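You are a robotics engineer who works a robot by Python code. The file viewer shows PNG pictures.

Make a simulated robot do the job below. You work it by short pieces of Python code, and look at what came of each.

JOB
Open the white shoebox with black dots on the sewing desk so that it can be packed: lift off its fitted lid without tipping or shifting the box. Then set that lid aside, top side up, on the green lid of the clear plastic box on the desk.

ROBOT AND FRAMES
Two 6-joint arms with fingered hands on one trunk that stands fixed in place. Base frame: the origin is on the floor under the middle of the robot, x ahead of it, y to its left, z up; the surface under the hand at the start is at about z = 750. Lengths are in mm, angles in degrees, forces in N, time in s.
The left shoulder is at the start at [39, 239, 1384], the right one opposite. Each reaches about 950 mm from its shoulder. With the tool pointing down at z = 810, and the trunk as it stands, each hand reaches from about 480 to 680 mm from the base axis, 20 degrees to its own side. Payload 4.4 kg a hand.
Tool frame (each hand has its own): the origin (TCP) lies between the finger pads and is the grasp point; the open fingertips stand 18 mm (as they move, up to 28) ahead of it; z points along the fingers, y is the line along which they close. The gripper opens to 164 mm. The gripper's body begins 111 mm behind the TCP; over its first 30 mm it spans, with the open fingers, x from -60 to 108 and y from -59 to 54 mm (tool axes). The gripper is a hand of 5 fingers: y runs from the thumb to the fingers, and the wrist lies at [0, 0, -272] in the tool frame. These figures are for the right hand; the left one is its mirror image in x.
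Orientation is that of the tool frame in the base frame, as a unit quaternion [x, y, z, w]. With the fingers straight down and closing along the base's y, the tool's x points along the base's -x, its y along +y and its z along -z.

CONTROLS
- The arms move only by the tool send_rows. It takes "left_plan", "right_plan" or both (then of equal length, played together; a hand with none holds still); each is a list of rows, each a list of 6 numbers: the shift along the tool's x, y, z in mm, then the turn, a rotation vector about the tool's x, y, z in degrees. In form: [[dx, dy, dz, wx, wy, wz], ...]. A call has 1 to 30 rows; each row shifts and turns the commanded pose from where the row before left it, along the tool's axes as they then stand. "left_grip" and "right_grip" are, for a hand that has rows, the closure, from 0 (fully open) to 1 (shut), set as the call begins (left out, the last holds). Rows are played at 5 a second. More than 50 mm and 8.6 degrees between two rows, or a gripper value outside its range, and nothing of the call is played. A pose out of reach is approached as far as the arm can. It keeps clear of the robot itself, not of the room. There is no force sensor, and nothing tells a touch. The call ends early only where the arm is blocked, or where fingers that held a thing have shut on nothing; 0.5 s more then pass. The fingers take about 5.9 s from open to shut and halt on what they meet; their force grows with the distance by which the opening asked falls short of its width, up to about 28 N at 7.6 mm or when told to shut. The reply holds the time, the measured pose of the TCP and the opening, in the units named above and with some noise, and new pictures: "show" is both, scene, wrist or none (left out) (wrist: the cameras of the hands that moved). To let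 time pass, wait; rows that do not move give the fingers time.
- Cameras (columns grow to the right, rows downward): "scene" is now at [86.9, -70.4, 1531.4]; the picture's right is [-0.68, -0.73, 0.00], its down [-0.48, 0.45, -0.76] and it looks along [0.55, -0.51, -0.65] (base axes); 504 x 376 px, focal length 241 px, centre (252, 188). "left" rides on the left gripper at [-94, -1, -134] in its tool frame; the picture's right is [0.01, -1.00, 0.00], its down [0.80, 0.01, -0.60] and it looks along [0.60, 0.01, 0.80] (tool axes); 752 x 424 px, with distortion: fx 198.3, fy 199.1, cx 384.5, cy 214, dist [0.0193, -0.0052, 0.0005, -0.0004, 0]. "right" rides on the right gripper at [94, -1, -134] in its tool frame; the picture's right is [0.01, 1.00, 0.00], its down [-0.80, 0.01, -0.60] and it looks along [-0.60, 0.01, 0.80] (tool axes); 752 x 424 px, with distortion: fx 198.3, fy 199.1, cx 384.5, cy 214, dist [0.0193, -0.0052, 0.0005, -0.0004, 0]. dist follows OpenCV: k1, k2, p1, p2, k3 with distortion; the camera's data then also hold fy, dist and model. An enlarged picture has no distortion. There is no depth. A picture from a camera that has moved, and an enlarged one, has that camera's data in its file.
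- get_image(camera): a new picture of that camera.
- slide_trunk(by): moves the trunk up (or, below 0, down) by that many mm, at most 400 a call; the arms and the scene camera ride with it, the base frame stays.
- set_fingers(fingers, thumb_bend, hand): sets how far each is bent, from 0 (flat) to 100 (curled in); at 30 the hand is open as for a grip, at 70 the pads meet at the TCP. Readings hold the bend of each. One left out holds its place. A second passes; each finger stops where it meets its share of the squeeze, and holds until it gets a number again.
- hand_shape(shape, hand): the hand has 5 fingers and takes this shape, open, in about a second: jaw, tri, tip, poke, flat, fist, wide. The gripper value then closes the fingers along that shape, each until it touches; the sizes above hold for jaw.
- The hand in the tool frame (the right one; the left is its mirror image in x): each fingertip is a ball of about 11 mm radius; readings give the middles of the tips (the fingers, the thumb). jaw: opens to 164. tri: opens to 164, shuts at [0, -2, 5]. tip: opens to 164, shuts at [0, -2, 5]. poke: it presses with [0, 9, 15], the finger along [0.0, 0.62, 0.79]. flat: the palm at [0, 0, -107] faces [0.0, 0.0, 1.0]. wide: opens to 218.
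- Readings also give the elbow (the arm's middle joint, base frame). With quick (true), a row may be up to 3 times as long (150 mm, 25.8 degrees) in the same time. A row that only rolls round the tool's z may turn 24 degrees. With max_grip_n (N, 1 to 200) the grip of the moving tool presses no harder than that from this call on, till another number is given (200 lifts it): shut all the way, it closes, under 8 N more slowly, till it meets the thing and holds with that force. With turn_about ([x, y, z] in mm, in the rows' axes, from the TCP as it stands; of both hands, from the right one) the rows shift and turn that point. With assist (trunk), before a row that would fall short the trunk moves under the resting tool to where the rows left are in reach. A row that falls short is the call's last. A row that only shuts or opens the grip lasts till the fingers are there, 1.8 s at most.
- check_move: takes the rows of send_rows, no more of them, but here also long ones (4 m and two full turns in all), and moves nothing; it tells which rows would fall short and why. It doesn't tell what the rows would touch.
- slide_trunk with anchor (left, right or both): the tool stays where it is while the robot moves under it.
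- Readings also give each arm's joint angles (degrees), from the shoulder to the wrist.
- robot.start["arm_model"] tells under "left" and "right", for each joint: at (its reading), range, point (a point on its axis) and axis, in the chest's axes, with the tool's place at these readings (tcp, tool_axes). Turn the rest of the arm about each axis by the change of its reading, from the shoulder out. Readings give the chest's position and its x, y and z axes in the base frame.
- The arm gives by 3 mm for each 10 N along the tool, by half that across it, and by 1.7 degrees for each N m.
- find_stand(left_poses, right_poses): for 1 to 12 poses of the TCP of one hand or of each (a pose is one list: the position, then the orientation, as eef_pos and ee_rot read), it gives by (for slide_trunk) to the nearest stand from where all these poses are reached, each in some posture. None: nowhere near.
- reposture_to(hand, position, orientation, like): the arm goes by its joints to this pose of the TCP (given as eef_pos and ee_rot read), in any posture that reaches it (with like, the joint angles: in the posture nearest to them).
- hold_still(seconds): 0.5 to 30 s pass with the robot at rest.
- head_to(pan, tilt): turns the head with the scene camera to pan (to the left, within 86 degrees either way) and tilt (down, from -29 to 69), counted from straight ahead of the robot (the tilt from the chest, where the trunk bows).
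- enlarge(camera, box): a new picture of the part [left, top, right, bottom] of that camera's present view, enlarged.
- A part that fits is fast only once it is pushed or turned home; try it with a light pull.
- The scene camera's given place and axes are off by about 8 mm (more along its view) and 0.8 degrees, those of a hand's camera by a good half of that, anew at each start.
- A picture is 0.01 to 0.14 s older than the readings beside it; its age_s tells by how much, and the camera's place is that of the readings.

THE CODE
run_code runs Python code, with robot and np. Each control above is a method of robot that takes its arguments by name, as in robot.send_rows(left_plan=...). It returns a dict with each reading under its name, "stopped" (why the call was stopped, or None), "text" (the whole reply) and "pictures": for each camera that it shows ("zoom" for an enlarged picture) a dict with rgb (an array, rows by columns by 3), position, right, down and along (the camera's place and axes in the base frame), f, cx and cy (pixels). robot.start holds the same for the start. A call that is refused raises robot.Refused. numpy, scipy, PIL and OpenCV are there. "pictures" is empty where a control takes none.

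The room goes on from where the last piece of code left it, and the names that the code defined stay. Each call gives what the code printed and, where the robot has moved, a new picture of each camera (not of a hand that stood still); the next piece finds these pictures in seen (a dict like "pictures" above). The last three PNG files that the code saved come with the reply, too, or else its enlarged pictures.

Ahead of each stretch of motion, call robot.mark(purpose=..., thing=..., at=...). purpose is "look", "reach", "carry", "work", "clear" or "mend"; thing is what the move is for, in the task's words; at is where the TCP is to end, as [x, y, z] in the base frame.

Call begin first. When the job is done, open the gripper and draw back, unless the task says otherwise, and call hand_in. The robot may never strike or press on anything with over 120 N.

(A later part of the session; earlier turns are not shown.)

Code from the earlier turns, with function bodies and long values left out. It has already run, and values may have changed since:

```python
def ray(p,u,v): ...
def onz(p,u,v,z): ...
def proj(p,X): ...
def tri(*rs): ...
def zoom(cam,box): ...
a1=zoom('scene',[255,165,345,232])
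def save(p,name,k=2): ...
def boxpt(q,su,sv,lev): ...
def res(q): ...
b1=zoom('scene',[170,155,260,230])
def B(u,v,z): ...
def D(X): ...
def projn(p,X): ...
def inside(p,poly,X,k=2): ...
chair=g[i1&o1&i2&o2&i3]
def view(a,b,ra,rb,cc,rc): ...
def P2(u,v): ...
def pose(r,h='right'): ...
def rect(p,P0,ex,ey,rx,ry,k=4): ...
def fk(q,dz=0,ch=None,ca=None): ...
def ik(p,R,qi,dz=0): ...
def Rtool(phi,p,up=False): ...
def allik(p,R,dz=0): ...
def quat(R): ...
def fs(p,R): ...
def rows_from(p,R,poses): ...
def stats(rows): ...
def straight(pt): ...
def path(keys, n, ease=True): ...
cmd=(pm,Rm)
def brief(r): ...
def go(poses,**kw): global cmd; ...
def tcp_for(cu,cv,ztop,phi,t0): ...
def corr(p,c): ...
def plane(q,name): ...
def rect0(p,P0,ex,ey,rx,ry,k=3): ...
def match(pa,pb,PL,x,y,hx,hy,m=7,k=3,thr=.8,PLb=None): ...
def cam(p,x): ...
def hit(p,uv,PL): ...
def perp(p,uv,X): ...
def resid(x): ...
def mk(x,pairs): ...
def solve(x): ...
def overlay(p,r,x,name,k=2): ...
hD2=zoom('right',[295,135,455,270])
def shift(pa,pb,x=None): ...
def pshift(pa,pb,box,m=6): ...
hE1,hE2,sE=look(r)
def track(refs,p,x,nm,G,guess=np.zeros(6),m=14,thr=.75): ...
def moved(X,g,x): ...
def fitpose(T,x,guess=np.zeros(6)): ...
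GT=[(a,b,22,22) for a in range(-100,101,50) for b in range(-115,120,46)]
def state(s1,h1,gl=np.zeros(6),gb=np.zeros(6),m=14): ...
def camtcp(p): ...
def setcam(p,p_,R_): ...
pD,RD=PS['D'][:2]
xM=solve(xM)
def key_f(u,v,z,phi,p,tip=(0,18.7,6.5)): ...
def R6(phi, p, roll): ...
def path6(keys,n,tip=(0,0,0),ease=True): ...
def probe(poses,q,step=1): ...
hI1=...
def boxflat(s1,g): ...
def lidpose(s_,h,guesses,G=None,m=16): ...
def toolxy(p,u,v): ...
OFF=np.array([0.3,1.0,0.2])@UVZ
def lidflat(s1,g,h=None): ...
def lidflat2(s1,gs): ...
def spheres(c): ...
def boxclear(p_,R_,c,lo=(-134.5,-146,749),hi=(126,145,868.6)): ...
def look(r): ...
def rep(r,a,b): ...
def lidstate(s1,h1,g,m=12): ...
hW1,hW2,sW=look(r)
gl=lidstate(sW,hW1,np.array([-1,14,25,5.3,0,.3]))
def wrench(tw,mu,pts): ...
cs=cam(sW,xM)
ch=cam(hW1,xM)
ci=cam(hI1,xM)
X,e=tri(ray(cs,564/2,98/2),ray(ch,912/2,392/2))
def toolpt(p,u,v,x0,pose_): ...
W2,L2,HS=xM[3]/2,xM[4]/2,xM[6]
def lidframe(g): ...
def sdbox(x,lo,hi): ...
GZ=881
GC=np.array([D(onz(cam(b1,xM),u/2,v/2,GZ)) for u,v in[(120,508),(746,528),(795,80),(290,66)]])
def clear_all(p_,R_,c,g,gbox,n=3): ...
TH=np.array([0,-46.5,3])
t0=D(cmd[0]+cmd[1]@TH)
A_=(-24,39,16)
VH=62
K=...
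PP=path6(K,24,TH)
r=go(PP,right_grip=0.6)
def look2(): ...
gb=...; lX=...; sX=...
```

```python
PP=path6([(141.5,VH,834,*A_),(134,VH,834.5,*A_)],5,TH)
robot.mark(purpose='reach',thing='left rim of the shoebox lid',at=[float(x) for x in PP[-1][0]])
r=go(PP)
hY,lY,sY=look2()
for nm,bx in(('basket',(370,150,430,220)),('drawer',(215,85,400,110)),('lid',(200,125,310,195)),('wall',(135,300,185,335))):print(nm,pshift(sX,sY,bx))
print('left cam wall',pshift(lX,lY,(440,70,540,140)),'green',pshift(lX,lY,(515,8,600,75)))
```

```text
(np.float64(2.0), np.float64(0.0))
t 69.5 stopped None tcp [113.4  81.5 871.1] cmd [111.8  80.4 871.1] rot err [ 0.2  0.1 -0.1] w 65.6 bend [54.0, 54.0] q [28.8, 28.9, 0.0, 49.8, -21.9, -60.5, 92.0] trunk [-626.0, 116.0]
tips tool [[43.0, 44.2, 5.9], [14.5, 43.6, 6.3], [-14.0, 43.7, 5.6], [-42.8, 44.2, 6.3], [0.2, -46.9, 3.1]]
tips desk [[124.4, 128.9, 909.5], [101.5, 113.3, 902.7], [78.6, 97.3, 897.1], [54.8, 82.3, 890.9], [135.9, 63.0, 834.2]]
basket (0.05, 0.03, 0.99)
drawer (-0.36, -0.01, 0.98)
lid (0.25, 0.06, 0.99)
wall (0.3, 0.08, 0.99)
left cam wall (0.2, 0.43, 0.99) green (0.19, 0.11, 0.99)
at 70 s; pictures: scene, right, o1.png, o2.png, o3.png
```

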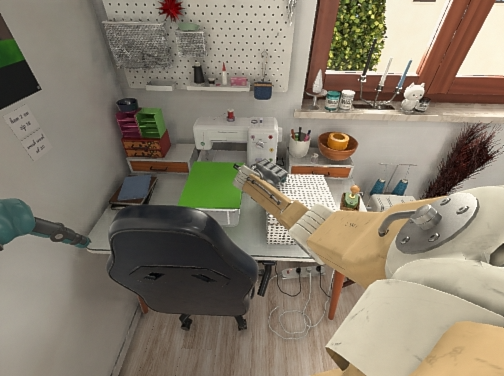

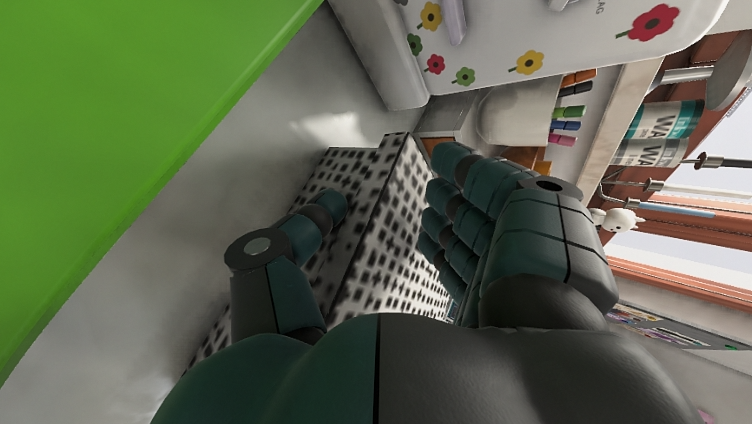

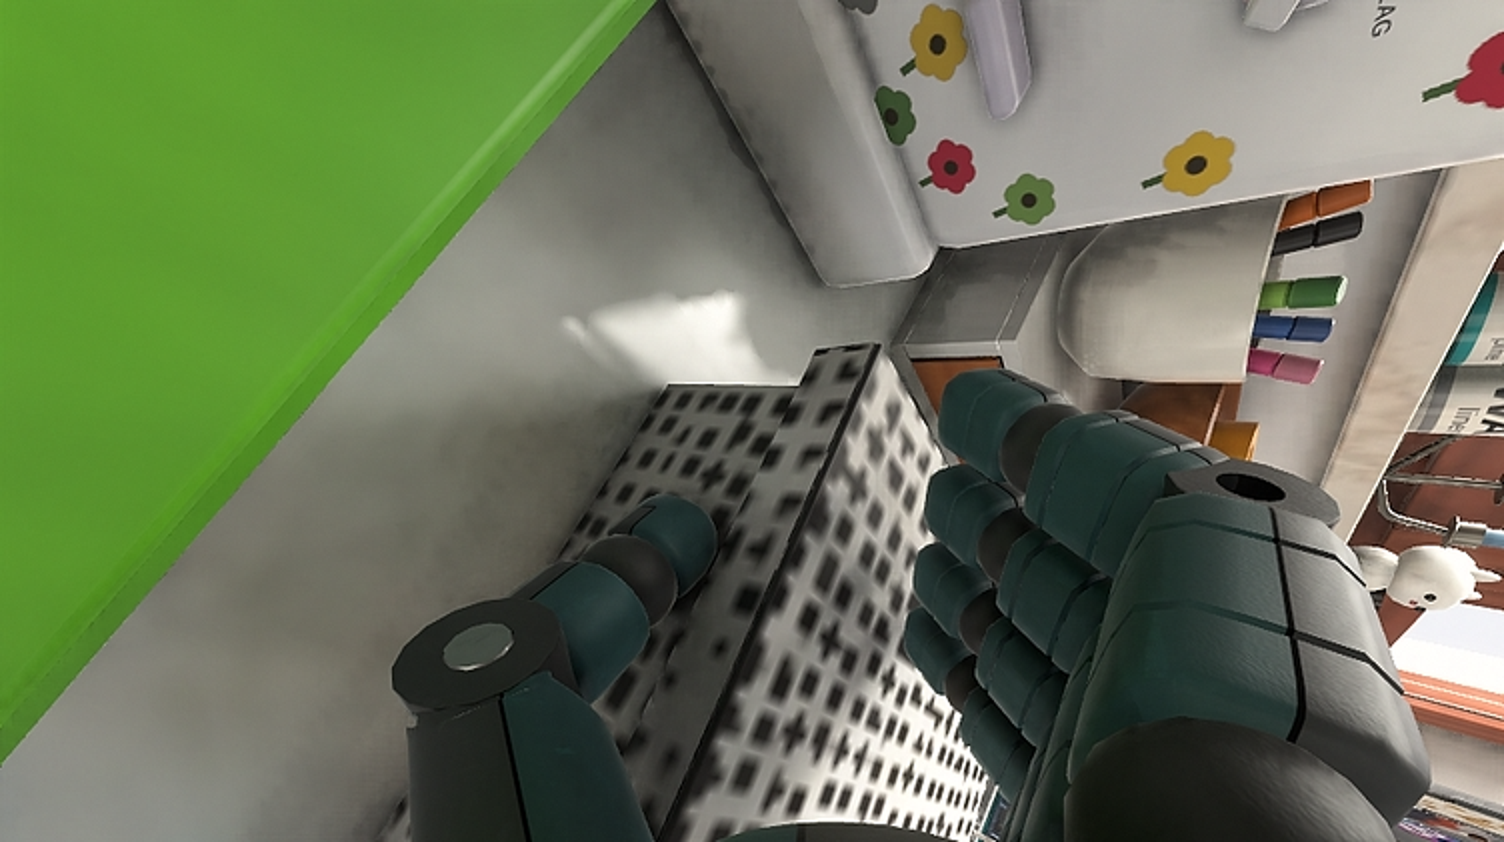

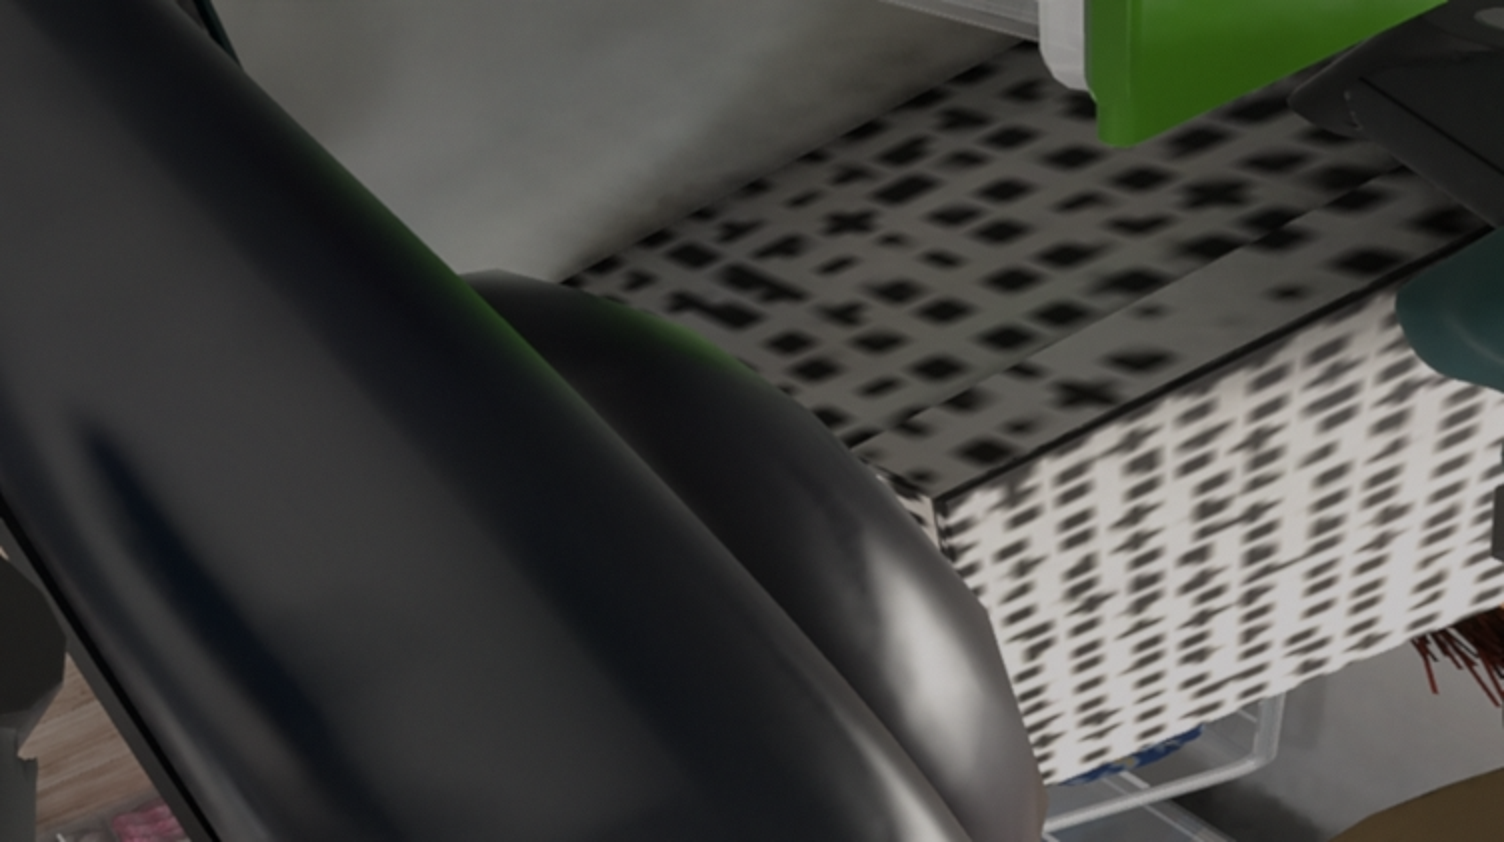

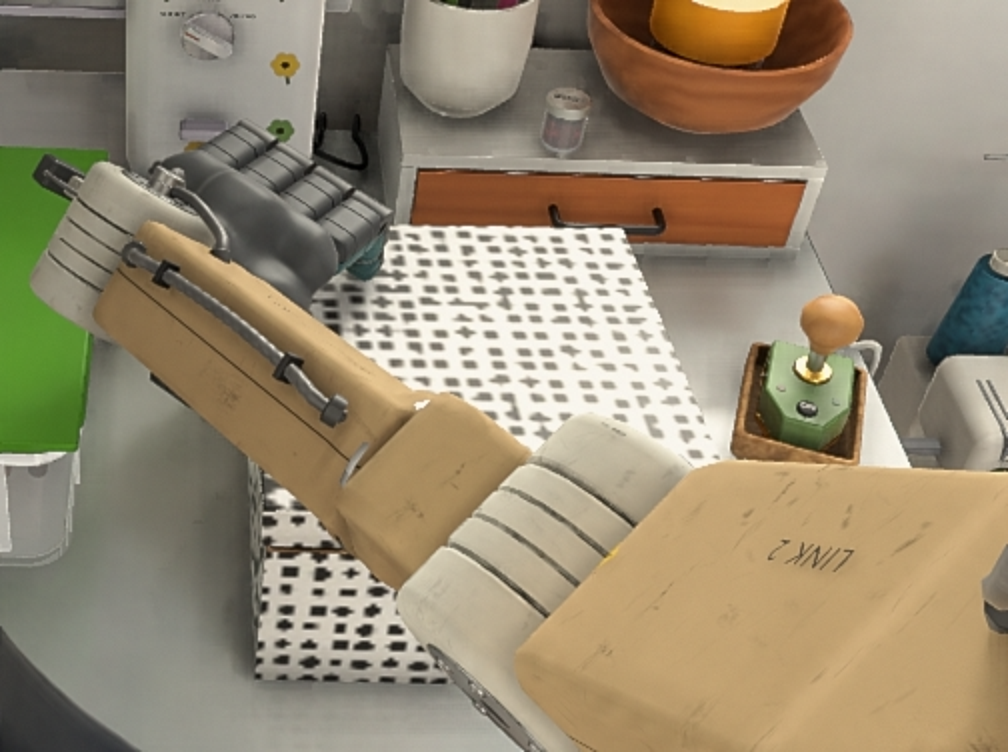

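```python
PP=path6([(134,VH,834.5,*A_),(133.8,VH,869,*A_)],10,TH)
robot.mark(purpose='work',thing='left edge of the shoebox lid, raised over the rim',at=[float(x) for x in PP[-1][0]])
r=go(PP)
hZ,lZ,sZ=look2();gb=boxflat(sZ,gb)
def lidboth(s_,h,guesses,m=14):
    GH=[(a,b,16,16) for a in(-105,-80,-55,-30) for b in range(-120,121,30)];best=None
    for g in guesses:
        g=np.array(g,float);T=track(a1,s_,xM,'top',GT,g,m=m,thr=.85)
        if best is None or len(T)>len(best[0]):best=(T,g)
    if len(best[0])<4:print('lid not found');return best[1]
    g=fitpose(best[0],xM,best[1])[0]
    for it in range(2):
        T1=track(a1,s_,xM,'top',GT,g,m=6,thr=.85);T2=track(a1,h,xM,'top',GH,g,m=7,thr=.8);a=fitpose(T1+T2,xM,g);g=a[0]
    print('lid',np.round(g,2).tolist(),a[1],len(T1),len(T2))
    print(' lip corners FL FR BR BL',[D(moved(boxpt(xM[:9],su,sv,'s'),g,xM)).round(1).tolist() for su,sv in[(1,-1),(-1,-1),(-1,1),(1,1)]])
    print(' box corners',[D(moved(boxpt(xM[:9],su,sv,'b'),gb,xM))[:2].round(1).tolist() for su,sv in[(1,-1),(-1,-1),(-1,1),(1,1)]])
    return g
gl=lidboth(sZ,hZ,[gl,gl+[-6,0,8,0,3.5,0],gl+[-8,0,14,0,6.3,0],gl+[-16,0,12,0,5.5,2]])
```

```text
(np.float64(4.6), np.float64(0.0))
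t 72.7 stopped None tcp [111.2  79.6 906.1] cmd [111.6  80.4 905.6] rot err [ 0.2  0.1 -0.3] w 65.2 bend [54.0, 54.0] q [27.3, 30.9, 0.0, 57.8, -18.6, -66.3, 88.5] trunk [-626.0, 116.0]
tips tool [[43.0, 44.2, 5.9], [14.5, 43.6, 6.3], [-14.0, 43.7, 5.6], [-42.8, 44.2, 6.3], [0.2, -46.9, 3.1]]
tips desk [[122.3, 127.0, 944.4], [99.4, 111.5, 937.7], [76.4, 95.5, 932.2], [52.6, 80.5, 926.0], [133.6, 61.0, 869.2]]
box [-4.32, -0.62, 0.39] 13 0.02 centre shift [-3.3 -0.6  0. ]
lid [-13.41, 11.48, 34.33, 5.06, 5.24, 0.8] 0.13 13 18
 lip corners FL FR BR BL [[113.4, -135.2, 886.4], [-144.6, -131.8, 862.5], [-138.4, 155.5, 837.4], [119.6, 152.0, 861.2]]
 box corners [[116.1, -140.0], [-134.2, -137.3], [-131.3, 142.2], [119.0, 139.6]]
at 73 s; pictures: scene, right, o1.png, o2.png, o3.png
```

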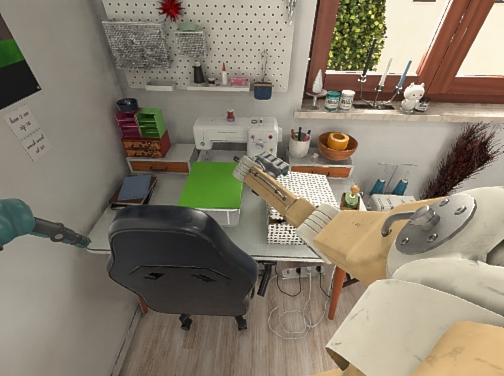

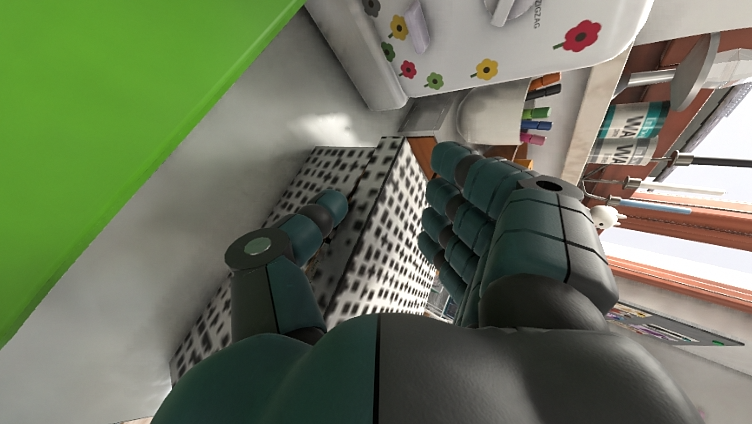

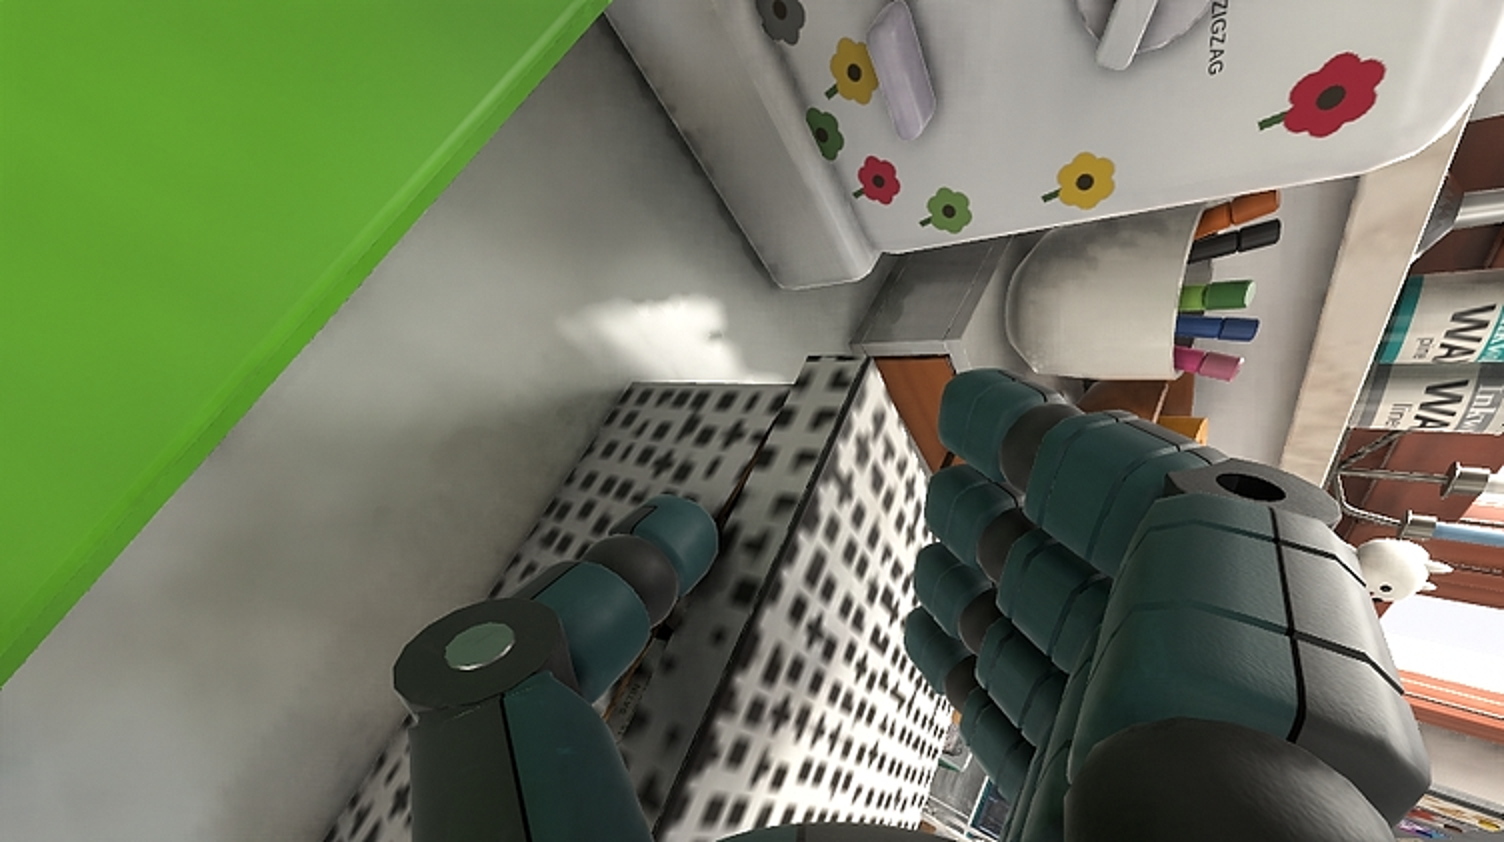

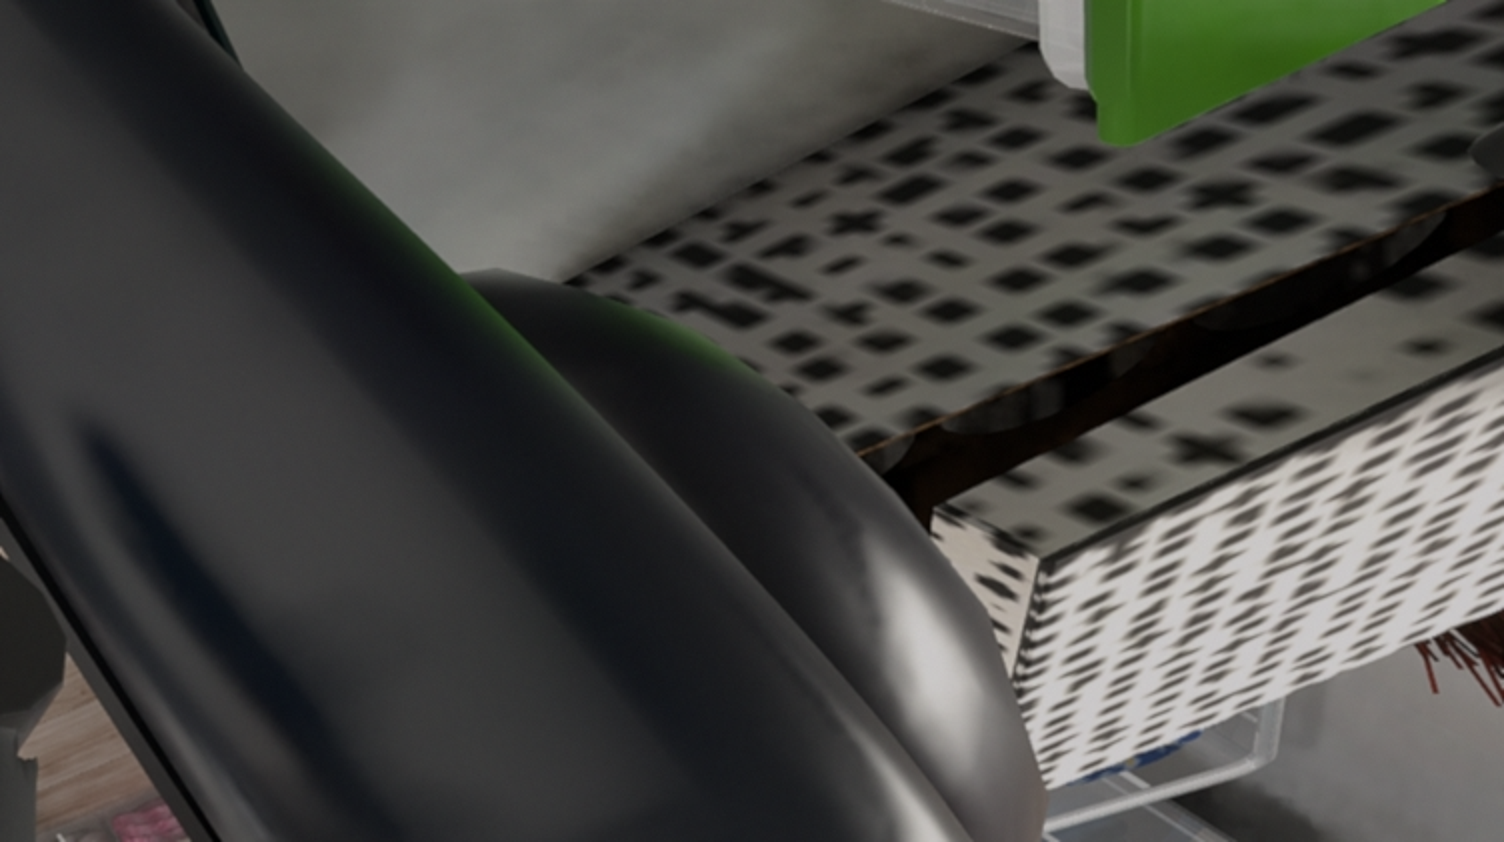

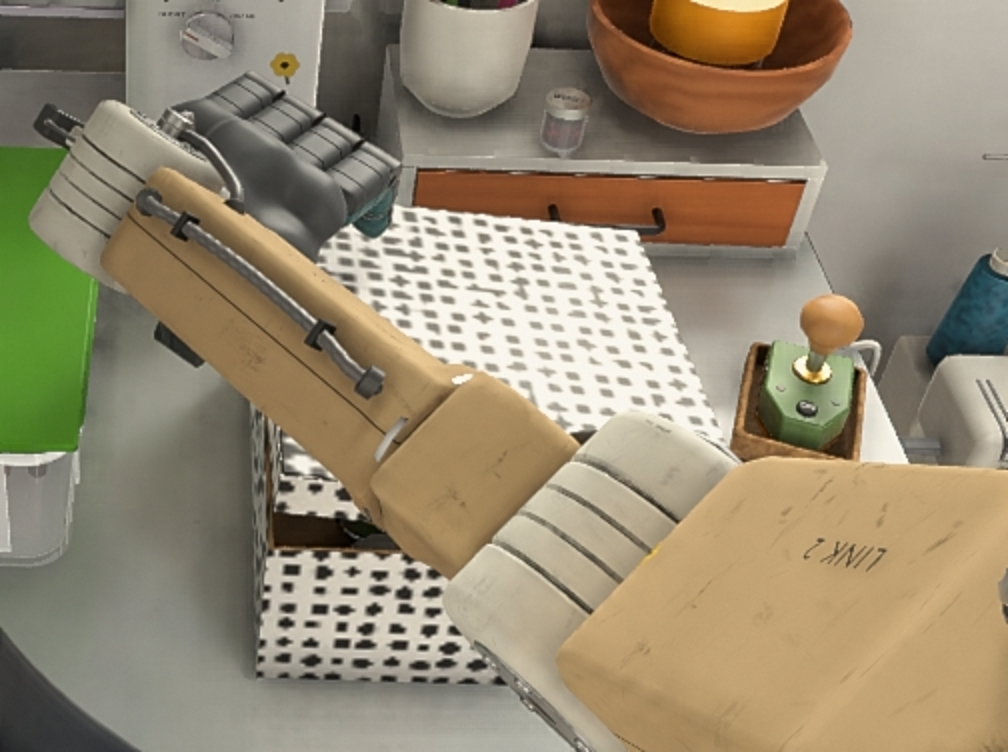

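```python
z_=zoom('right',[345,125,425,195]);save(z_,'o1.png')
```

```text
at 73 s; pictures: o1.png
```

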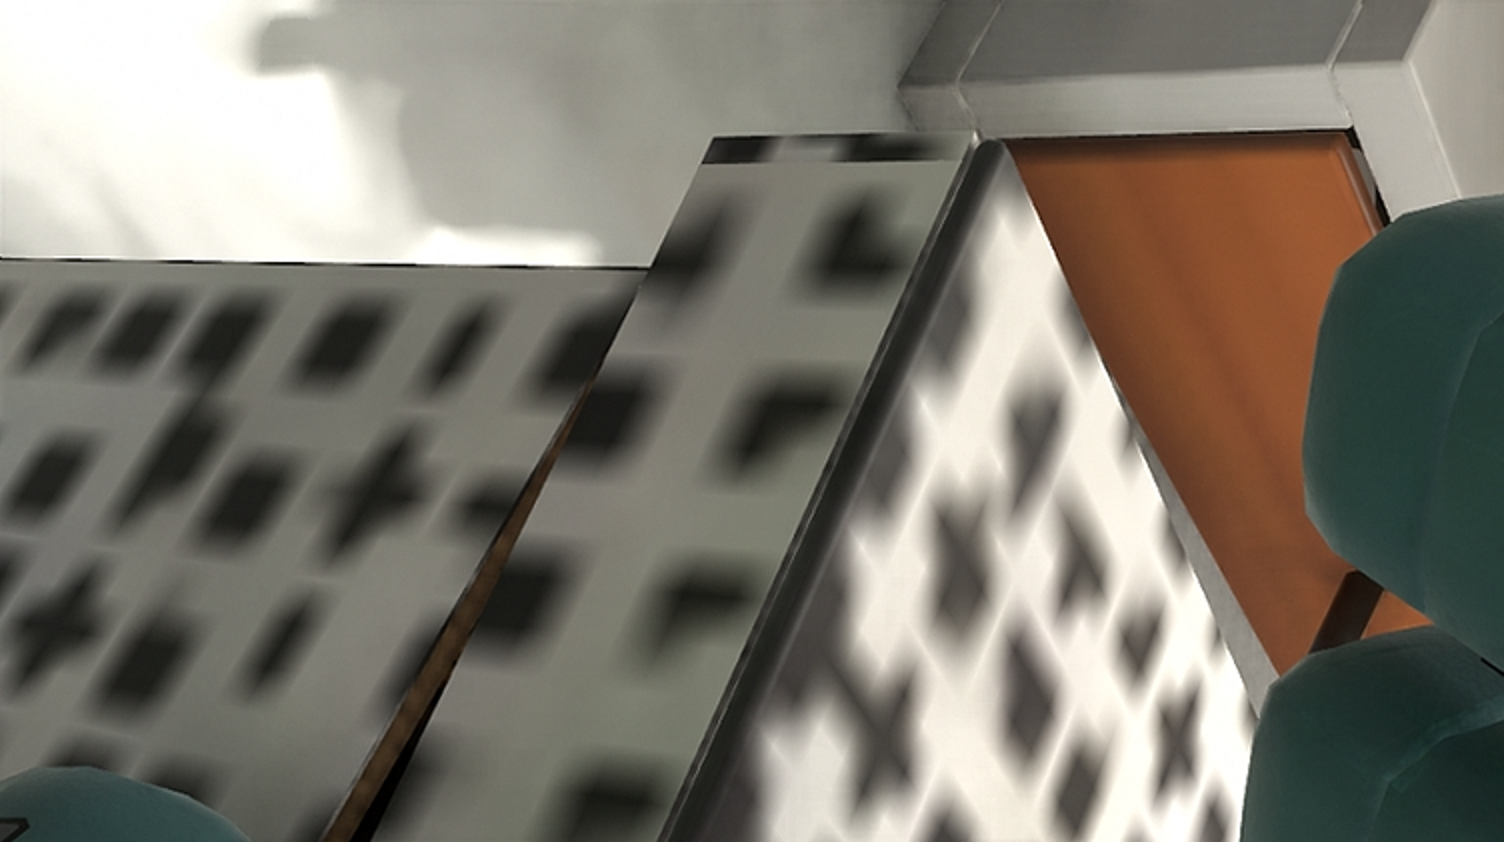

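```python
PP=path6([(133.8,VH,869,*A_),(131.8,VH,876,*A_),(127.5,VH,881,*A_),(120,VH,883,*A_)],7,TH)
robot.mark(purpose='work',thing='shoebox lid, slid to the right on the rim',at=[float(x) for x in PP[-1][0]])
r=go(PP)
hZ,lZ,sZ=look2();gb=boxflat(sZ,gb);gl=lidboth(sZ,hZ,[gl+[-8,0,0,0,0,-1],gl])
```

```text
(np.float64(4.3), np.float64(0.0))
t 74.4 stopped None tcp [ 97.4  80.8 921.2] cmd [ 97.8  80.4 919.6] rot err [ 0.2  0.1 -0.3] w 65.7 bend [54.0, 54.0] q [25.5, 32.8, 0.0, 61.9, -16.2, -68.4, 87.1] trunk [-626.0, 116.0]
tips tool [[43.0, 44.2, 5.9], [14.5, 43.6, 6.3], [-14.0, 43.7, 5.6], [-42.8, 44.2, 6.3], [0.2, -46.9, 3.1]]
tips desk [[108.5, 128.2, 959.5], [85.6, 112.6, 952.8], [62.6, 96.6, 947.3], [38.8, 81.6, 941.1], [119.8, 62.2, 884.3]]
box [-5.12, -0.19, -0.05] 16 0.02 centre shift [-5.2 -0.2  0. ]
lid [-19.15, 13.78, 34.38, 5.17, 5.56, -1.05] 0.09 12 20
 lip corners FL FR BR BL [[107.8, -128.7, 887.0], [-150.1, -133.7, 862.0], [-153.1, 153.5, 835.9], [104.8, 158.5, 860.9]]
 box corners [[115.2, -138.6], [-135.0, -137.9], [-134.3, 141.7], [116.0, 141.0]]
at 74 s; pictures: scene, right, o1.png, o2.png, o3.png
```

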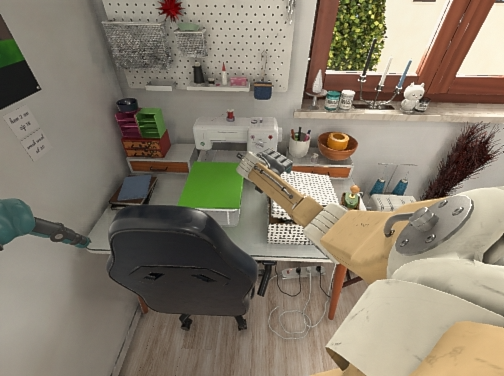

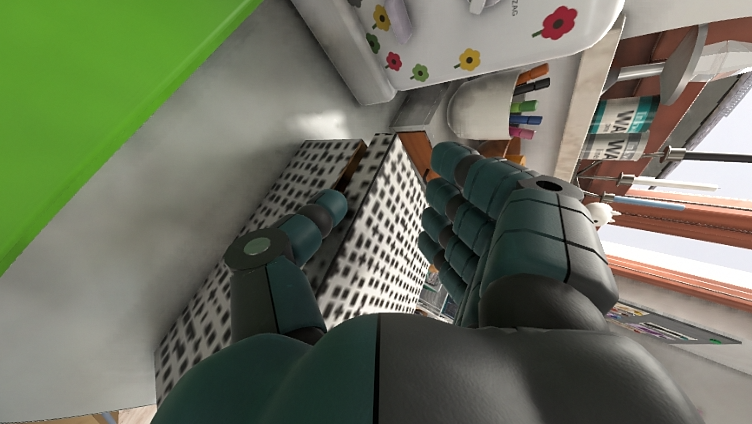

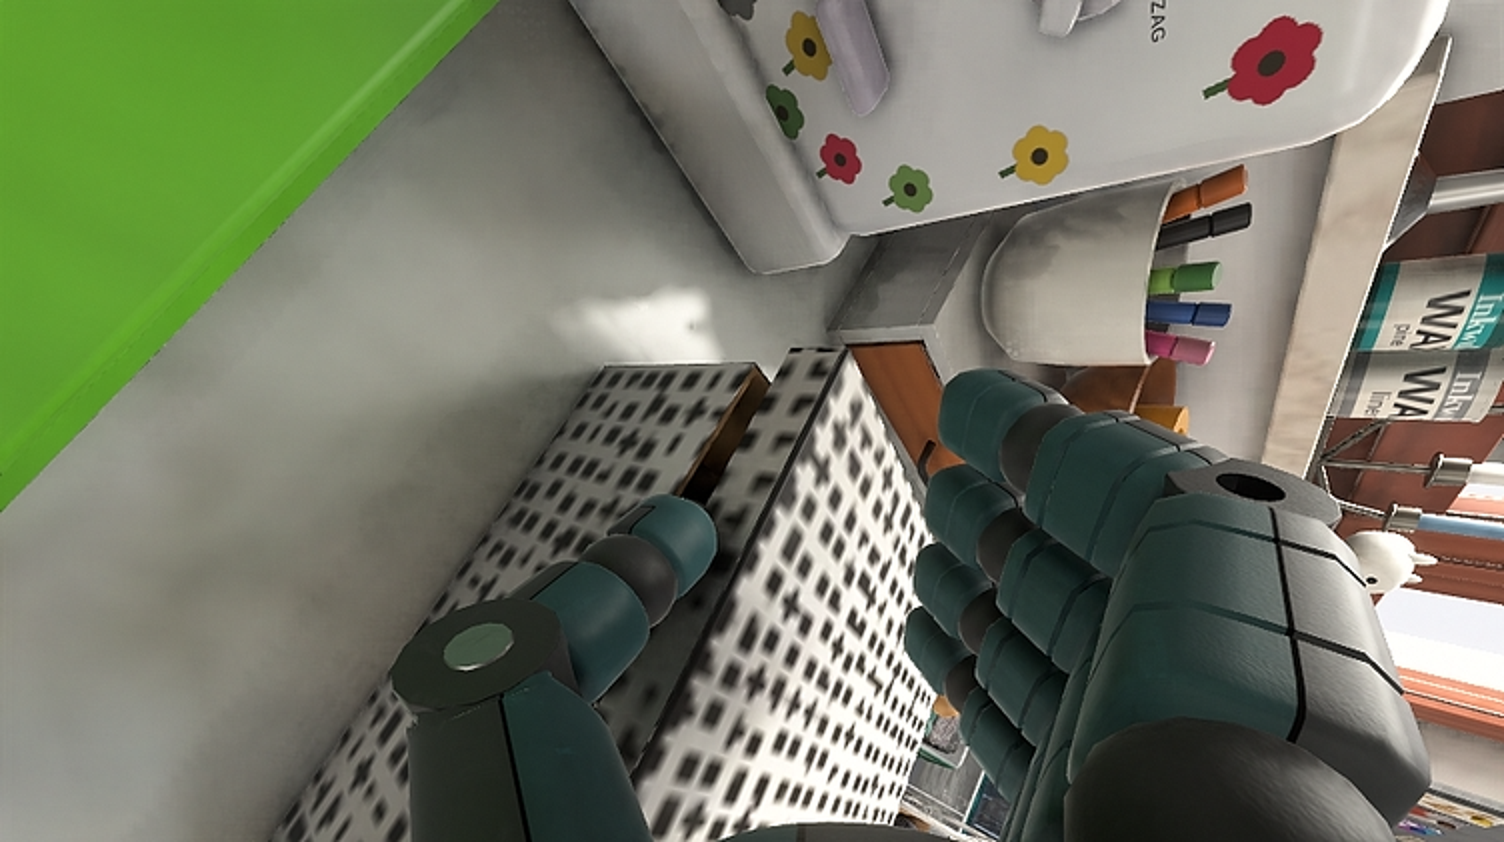

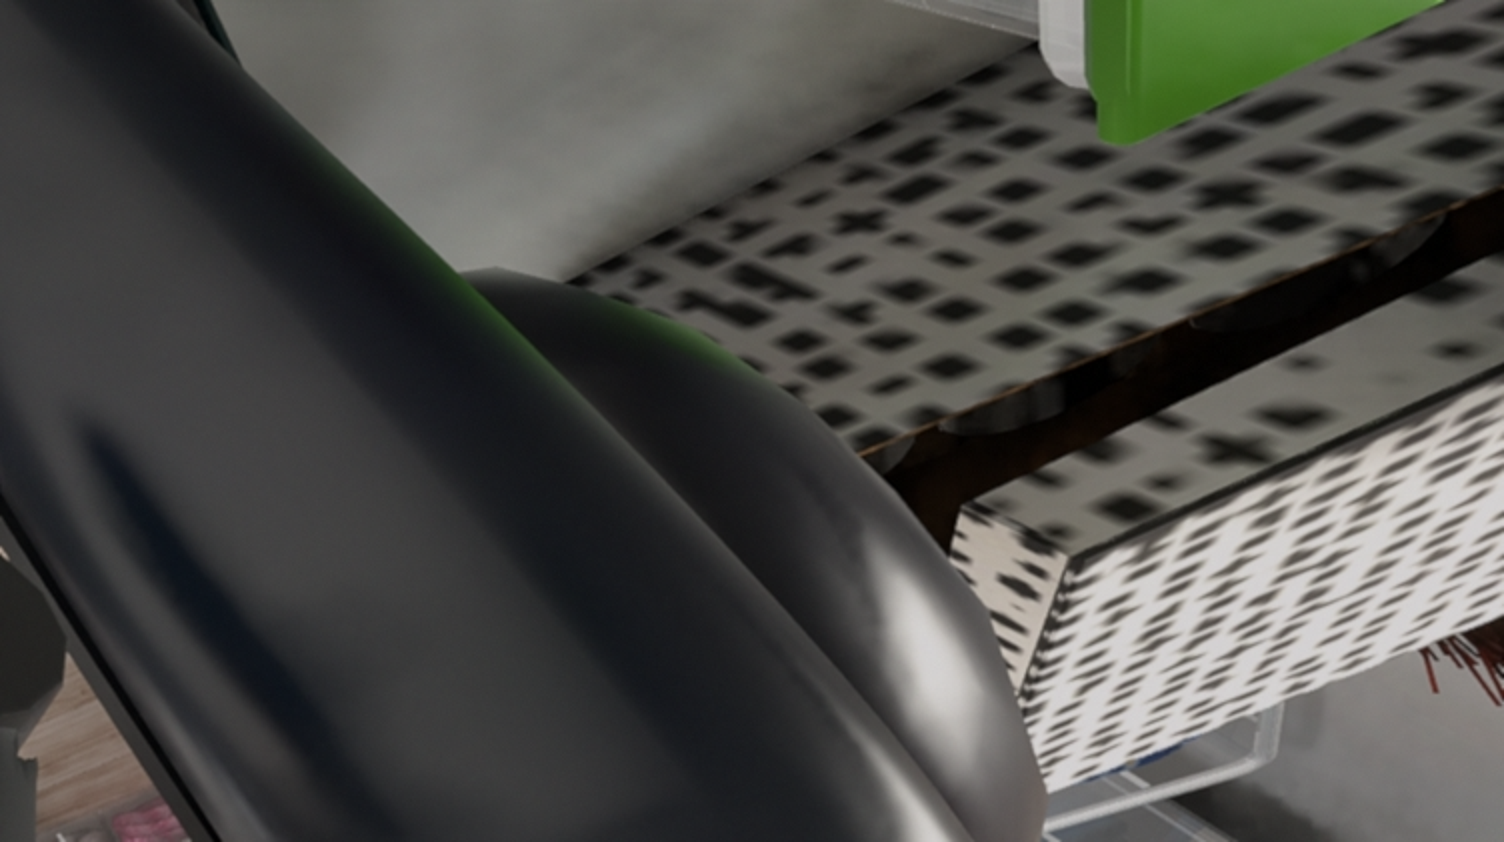

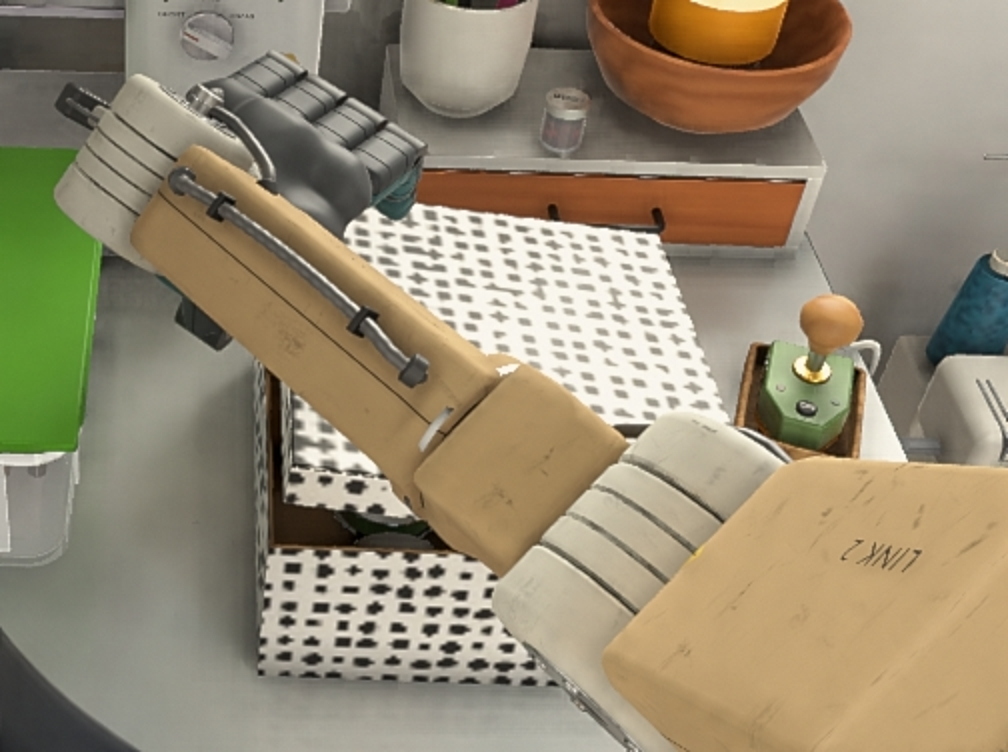

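```python
A2=(-18,39,14)
PP=path6([(120,VH,883,*A_),(125,VH-15,885,-23,39,16),(125,12,888,-19,39,14),(120.5,2,889,*A2)],8,TH)+path6([(120.5,2,889,*A2),(96,2,889,*A2)],7,TH)
print([clear_all(p_,R_,.6,gl,gb,2) for p_,R_ in PP[:8:2]])
robot.mark(purpose='work',thing='shoebox lid, slid to the right on the rim',at=[float(x) for x in PP[-1][0]])
r=go(PP)
hZ,lZ,sZ=look2();gb=boxflat(sZ,gb);gl=lidboth(sZ,hZ,[gl+[-25,0,-1,0,.6,0],gl+[-30,3,-1,0,.6,2]])
```

```text
[[('thumb-lid', 3.3), ('thumb-box', 4.7)], [('thumb-lid', 6.3), ('thumb-box', 7.7)], [('thumb-lid', 6.1), ('thumb-box', 9.3)], [('thumb-lid', 3.7), ('thumb-box', 9.8)]]
(np.float64(9.7), np.float64(1.9))
t 78.0 stopped None tcp [ 74.8  22.6 927. ] cmd [ 77.2  23.3 926. ] rot err [ 0.1 -0.2  0. ] w 65.7 bend [54.0, 54.0] q [11.8, 35.0, 0.0, 83.4, -11.8, -73.1, 82.3] trunk [-626.0, 116.0]
tips tool [[43.0, 44.2, 5.9], [14.5, 43.6, 6.3], [-14.0, 43.7, 5.6], [-42.8, 44.2, 6.3], [0.2, -46.9, 3.1]]
tips desk [[92.4, 68.6, 964.5], [67.7, 55.8, 958.5], [42.9, 42.6, 953.8], [17.3, 30.4, 948.3], [93.9, 1.1, 889.8]]
box [-5.16, -0.21, -0.02] 21 0.02 centre shift [-5.2 -0.2  0. ]
lid [-57.13, 27.92, 30.19, 5.37, 5.98, 4.07] 0.27 15 28
 lip corners FL FR BR BL [[69.4, -126.3, 884.3], [-187.6, -108.3, 856.4], [-164.7, 178.1, 830.6], [92.3, 160.1, 858.5]]
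 box corners [[115.2, -138.6], [-135.1, -137.8], [-134.2, 141.7], [116.1, 140.9]]
at 78 s; pictures: scene, right, o1.png, o2.png, o3.png
```

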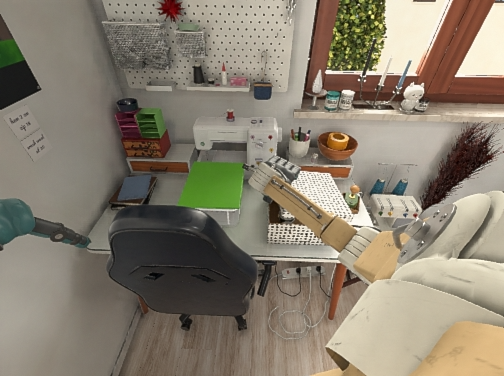

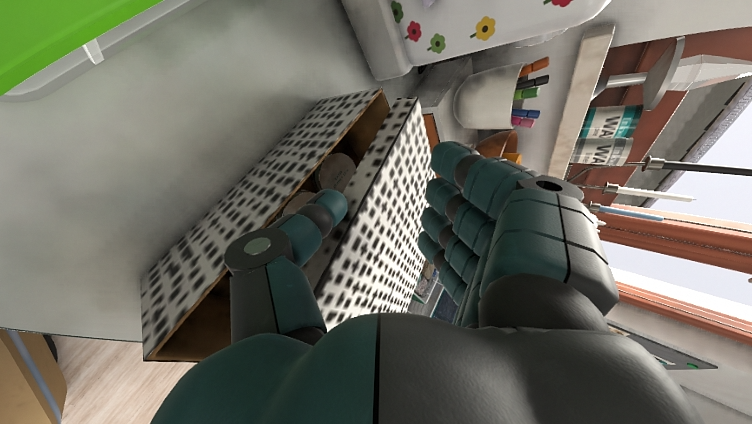

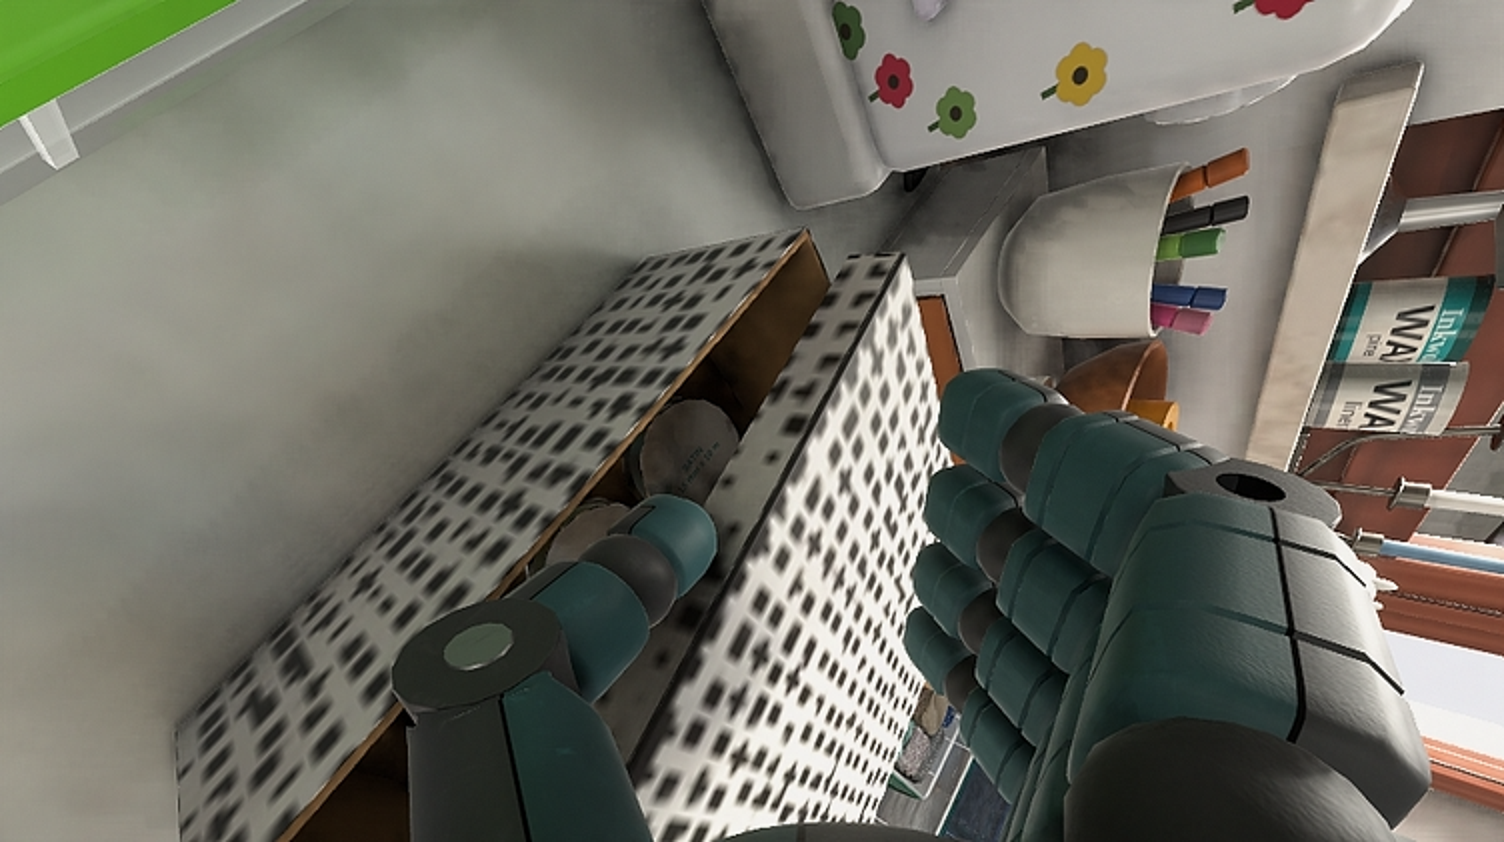

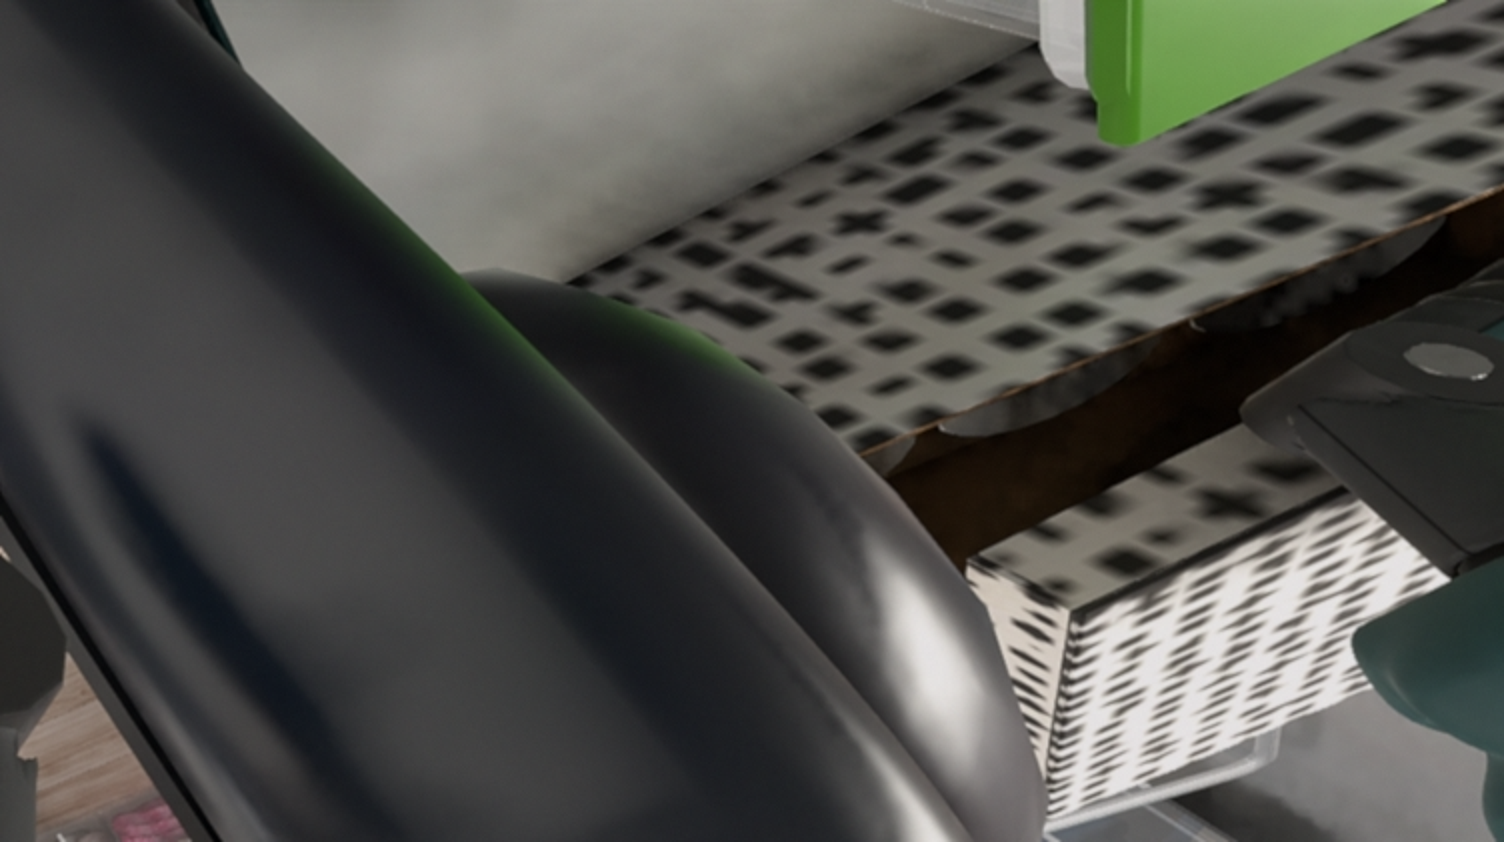

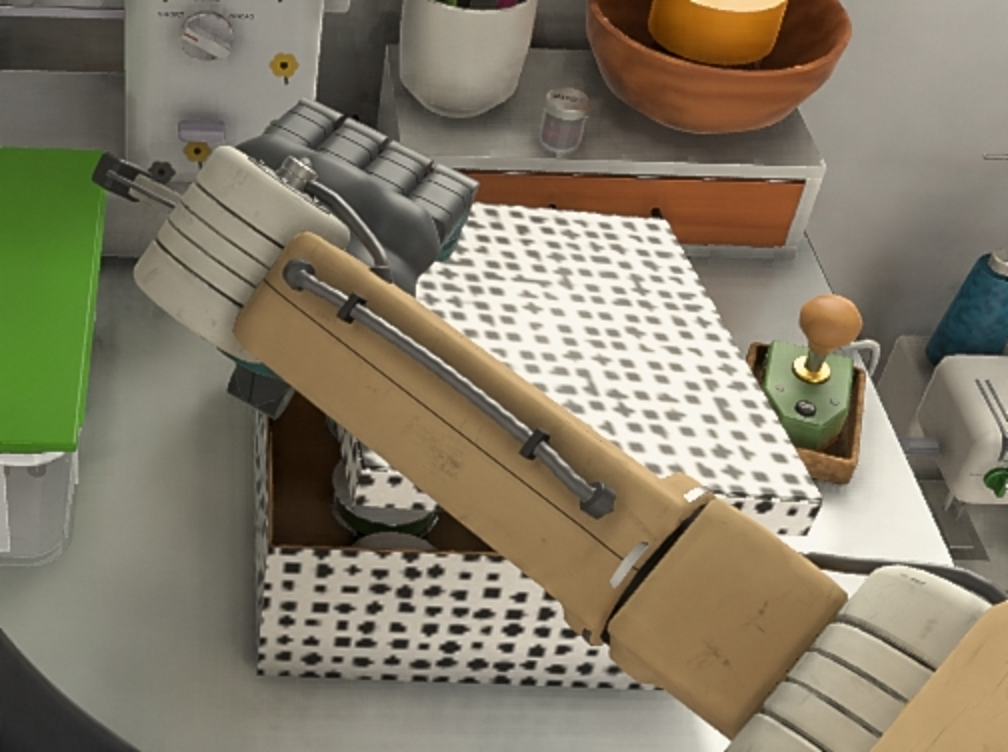

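```python
PP=path6([(96,2,889,*A2),(78.5,2,889,*A2)],6,TH)
robot.mark(purpose='work',thing='shoebox lid, slid to the right on the rim',at=[float(x) for x in PP[-1][0]])
r=go(PP)
hZ,lZ,sZ=look2();gb=boxflat(sZ,gb);gl=lidboth(sZ,hZ,[gl+[-27,10,-1,0,.4,3.5],gl+[-22,7,-1,0,.4,2]])
```

```text
(np.float64(3.8), np.float64(0.0))
t 79.5 stopped None tcp [ 59.3  24.  926.2] cmd [ 59.7  23.3 926. ] rot err [ 0.2 -0.2  0.2] w 65.7 bend [54.0, 54.0] q [10.0, 36.8, 0.0, 84.3, -10.0, -72.4, 82.8] trunk [-626.0, 116.0]
tips tool [[43.0, 44.2, 5.9], [14.5, 43.6, 6.3], [-14.0, 43.7, 5.6], [-42.8, 44.2, 6.3], [0.2, -46.9, 3.1]]
tips desk [[76.8, 70.0, 963.8], [52.0, 57.2, 957.7], [27.3, 44.0, 952.8], [1.7, 31.8, 947.3], [78.6, 2.6, 889.0]]
box [-5.19, -0.16, -0.03] 24 0.01 centre shift [-5.3 -0.2  0. ]
lid [-77.02, 31.62, 29.46, 5.42, 6.78, 5.7] 0.13 14 28
 lip corners FL FR BR BL [[49.4, -126.2, 885.6], [-206.6, -101.1, 853.8], [-175.4, 184.5, 828.4], [80.5, 159.4, 860.2]]
 box corners [[115.2, -138.6], [-135.1, -137.8], [-134.3, 141.8], [116.0, 141.0]]
at 80 s; pictures: scene, right, o1.png, o2.png, o3.png
```

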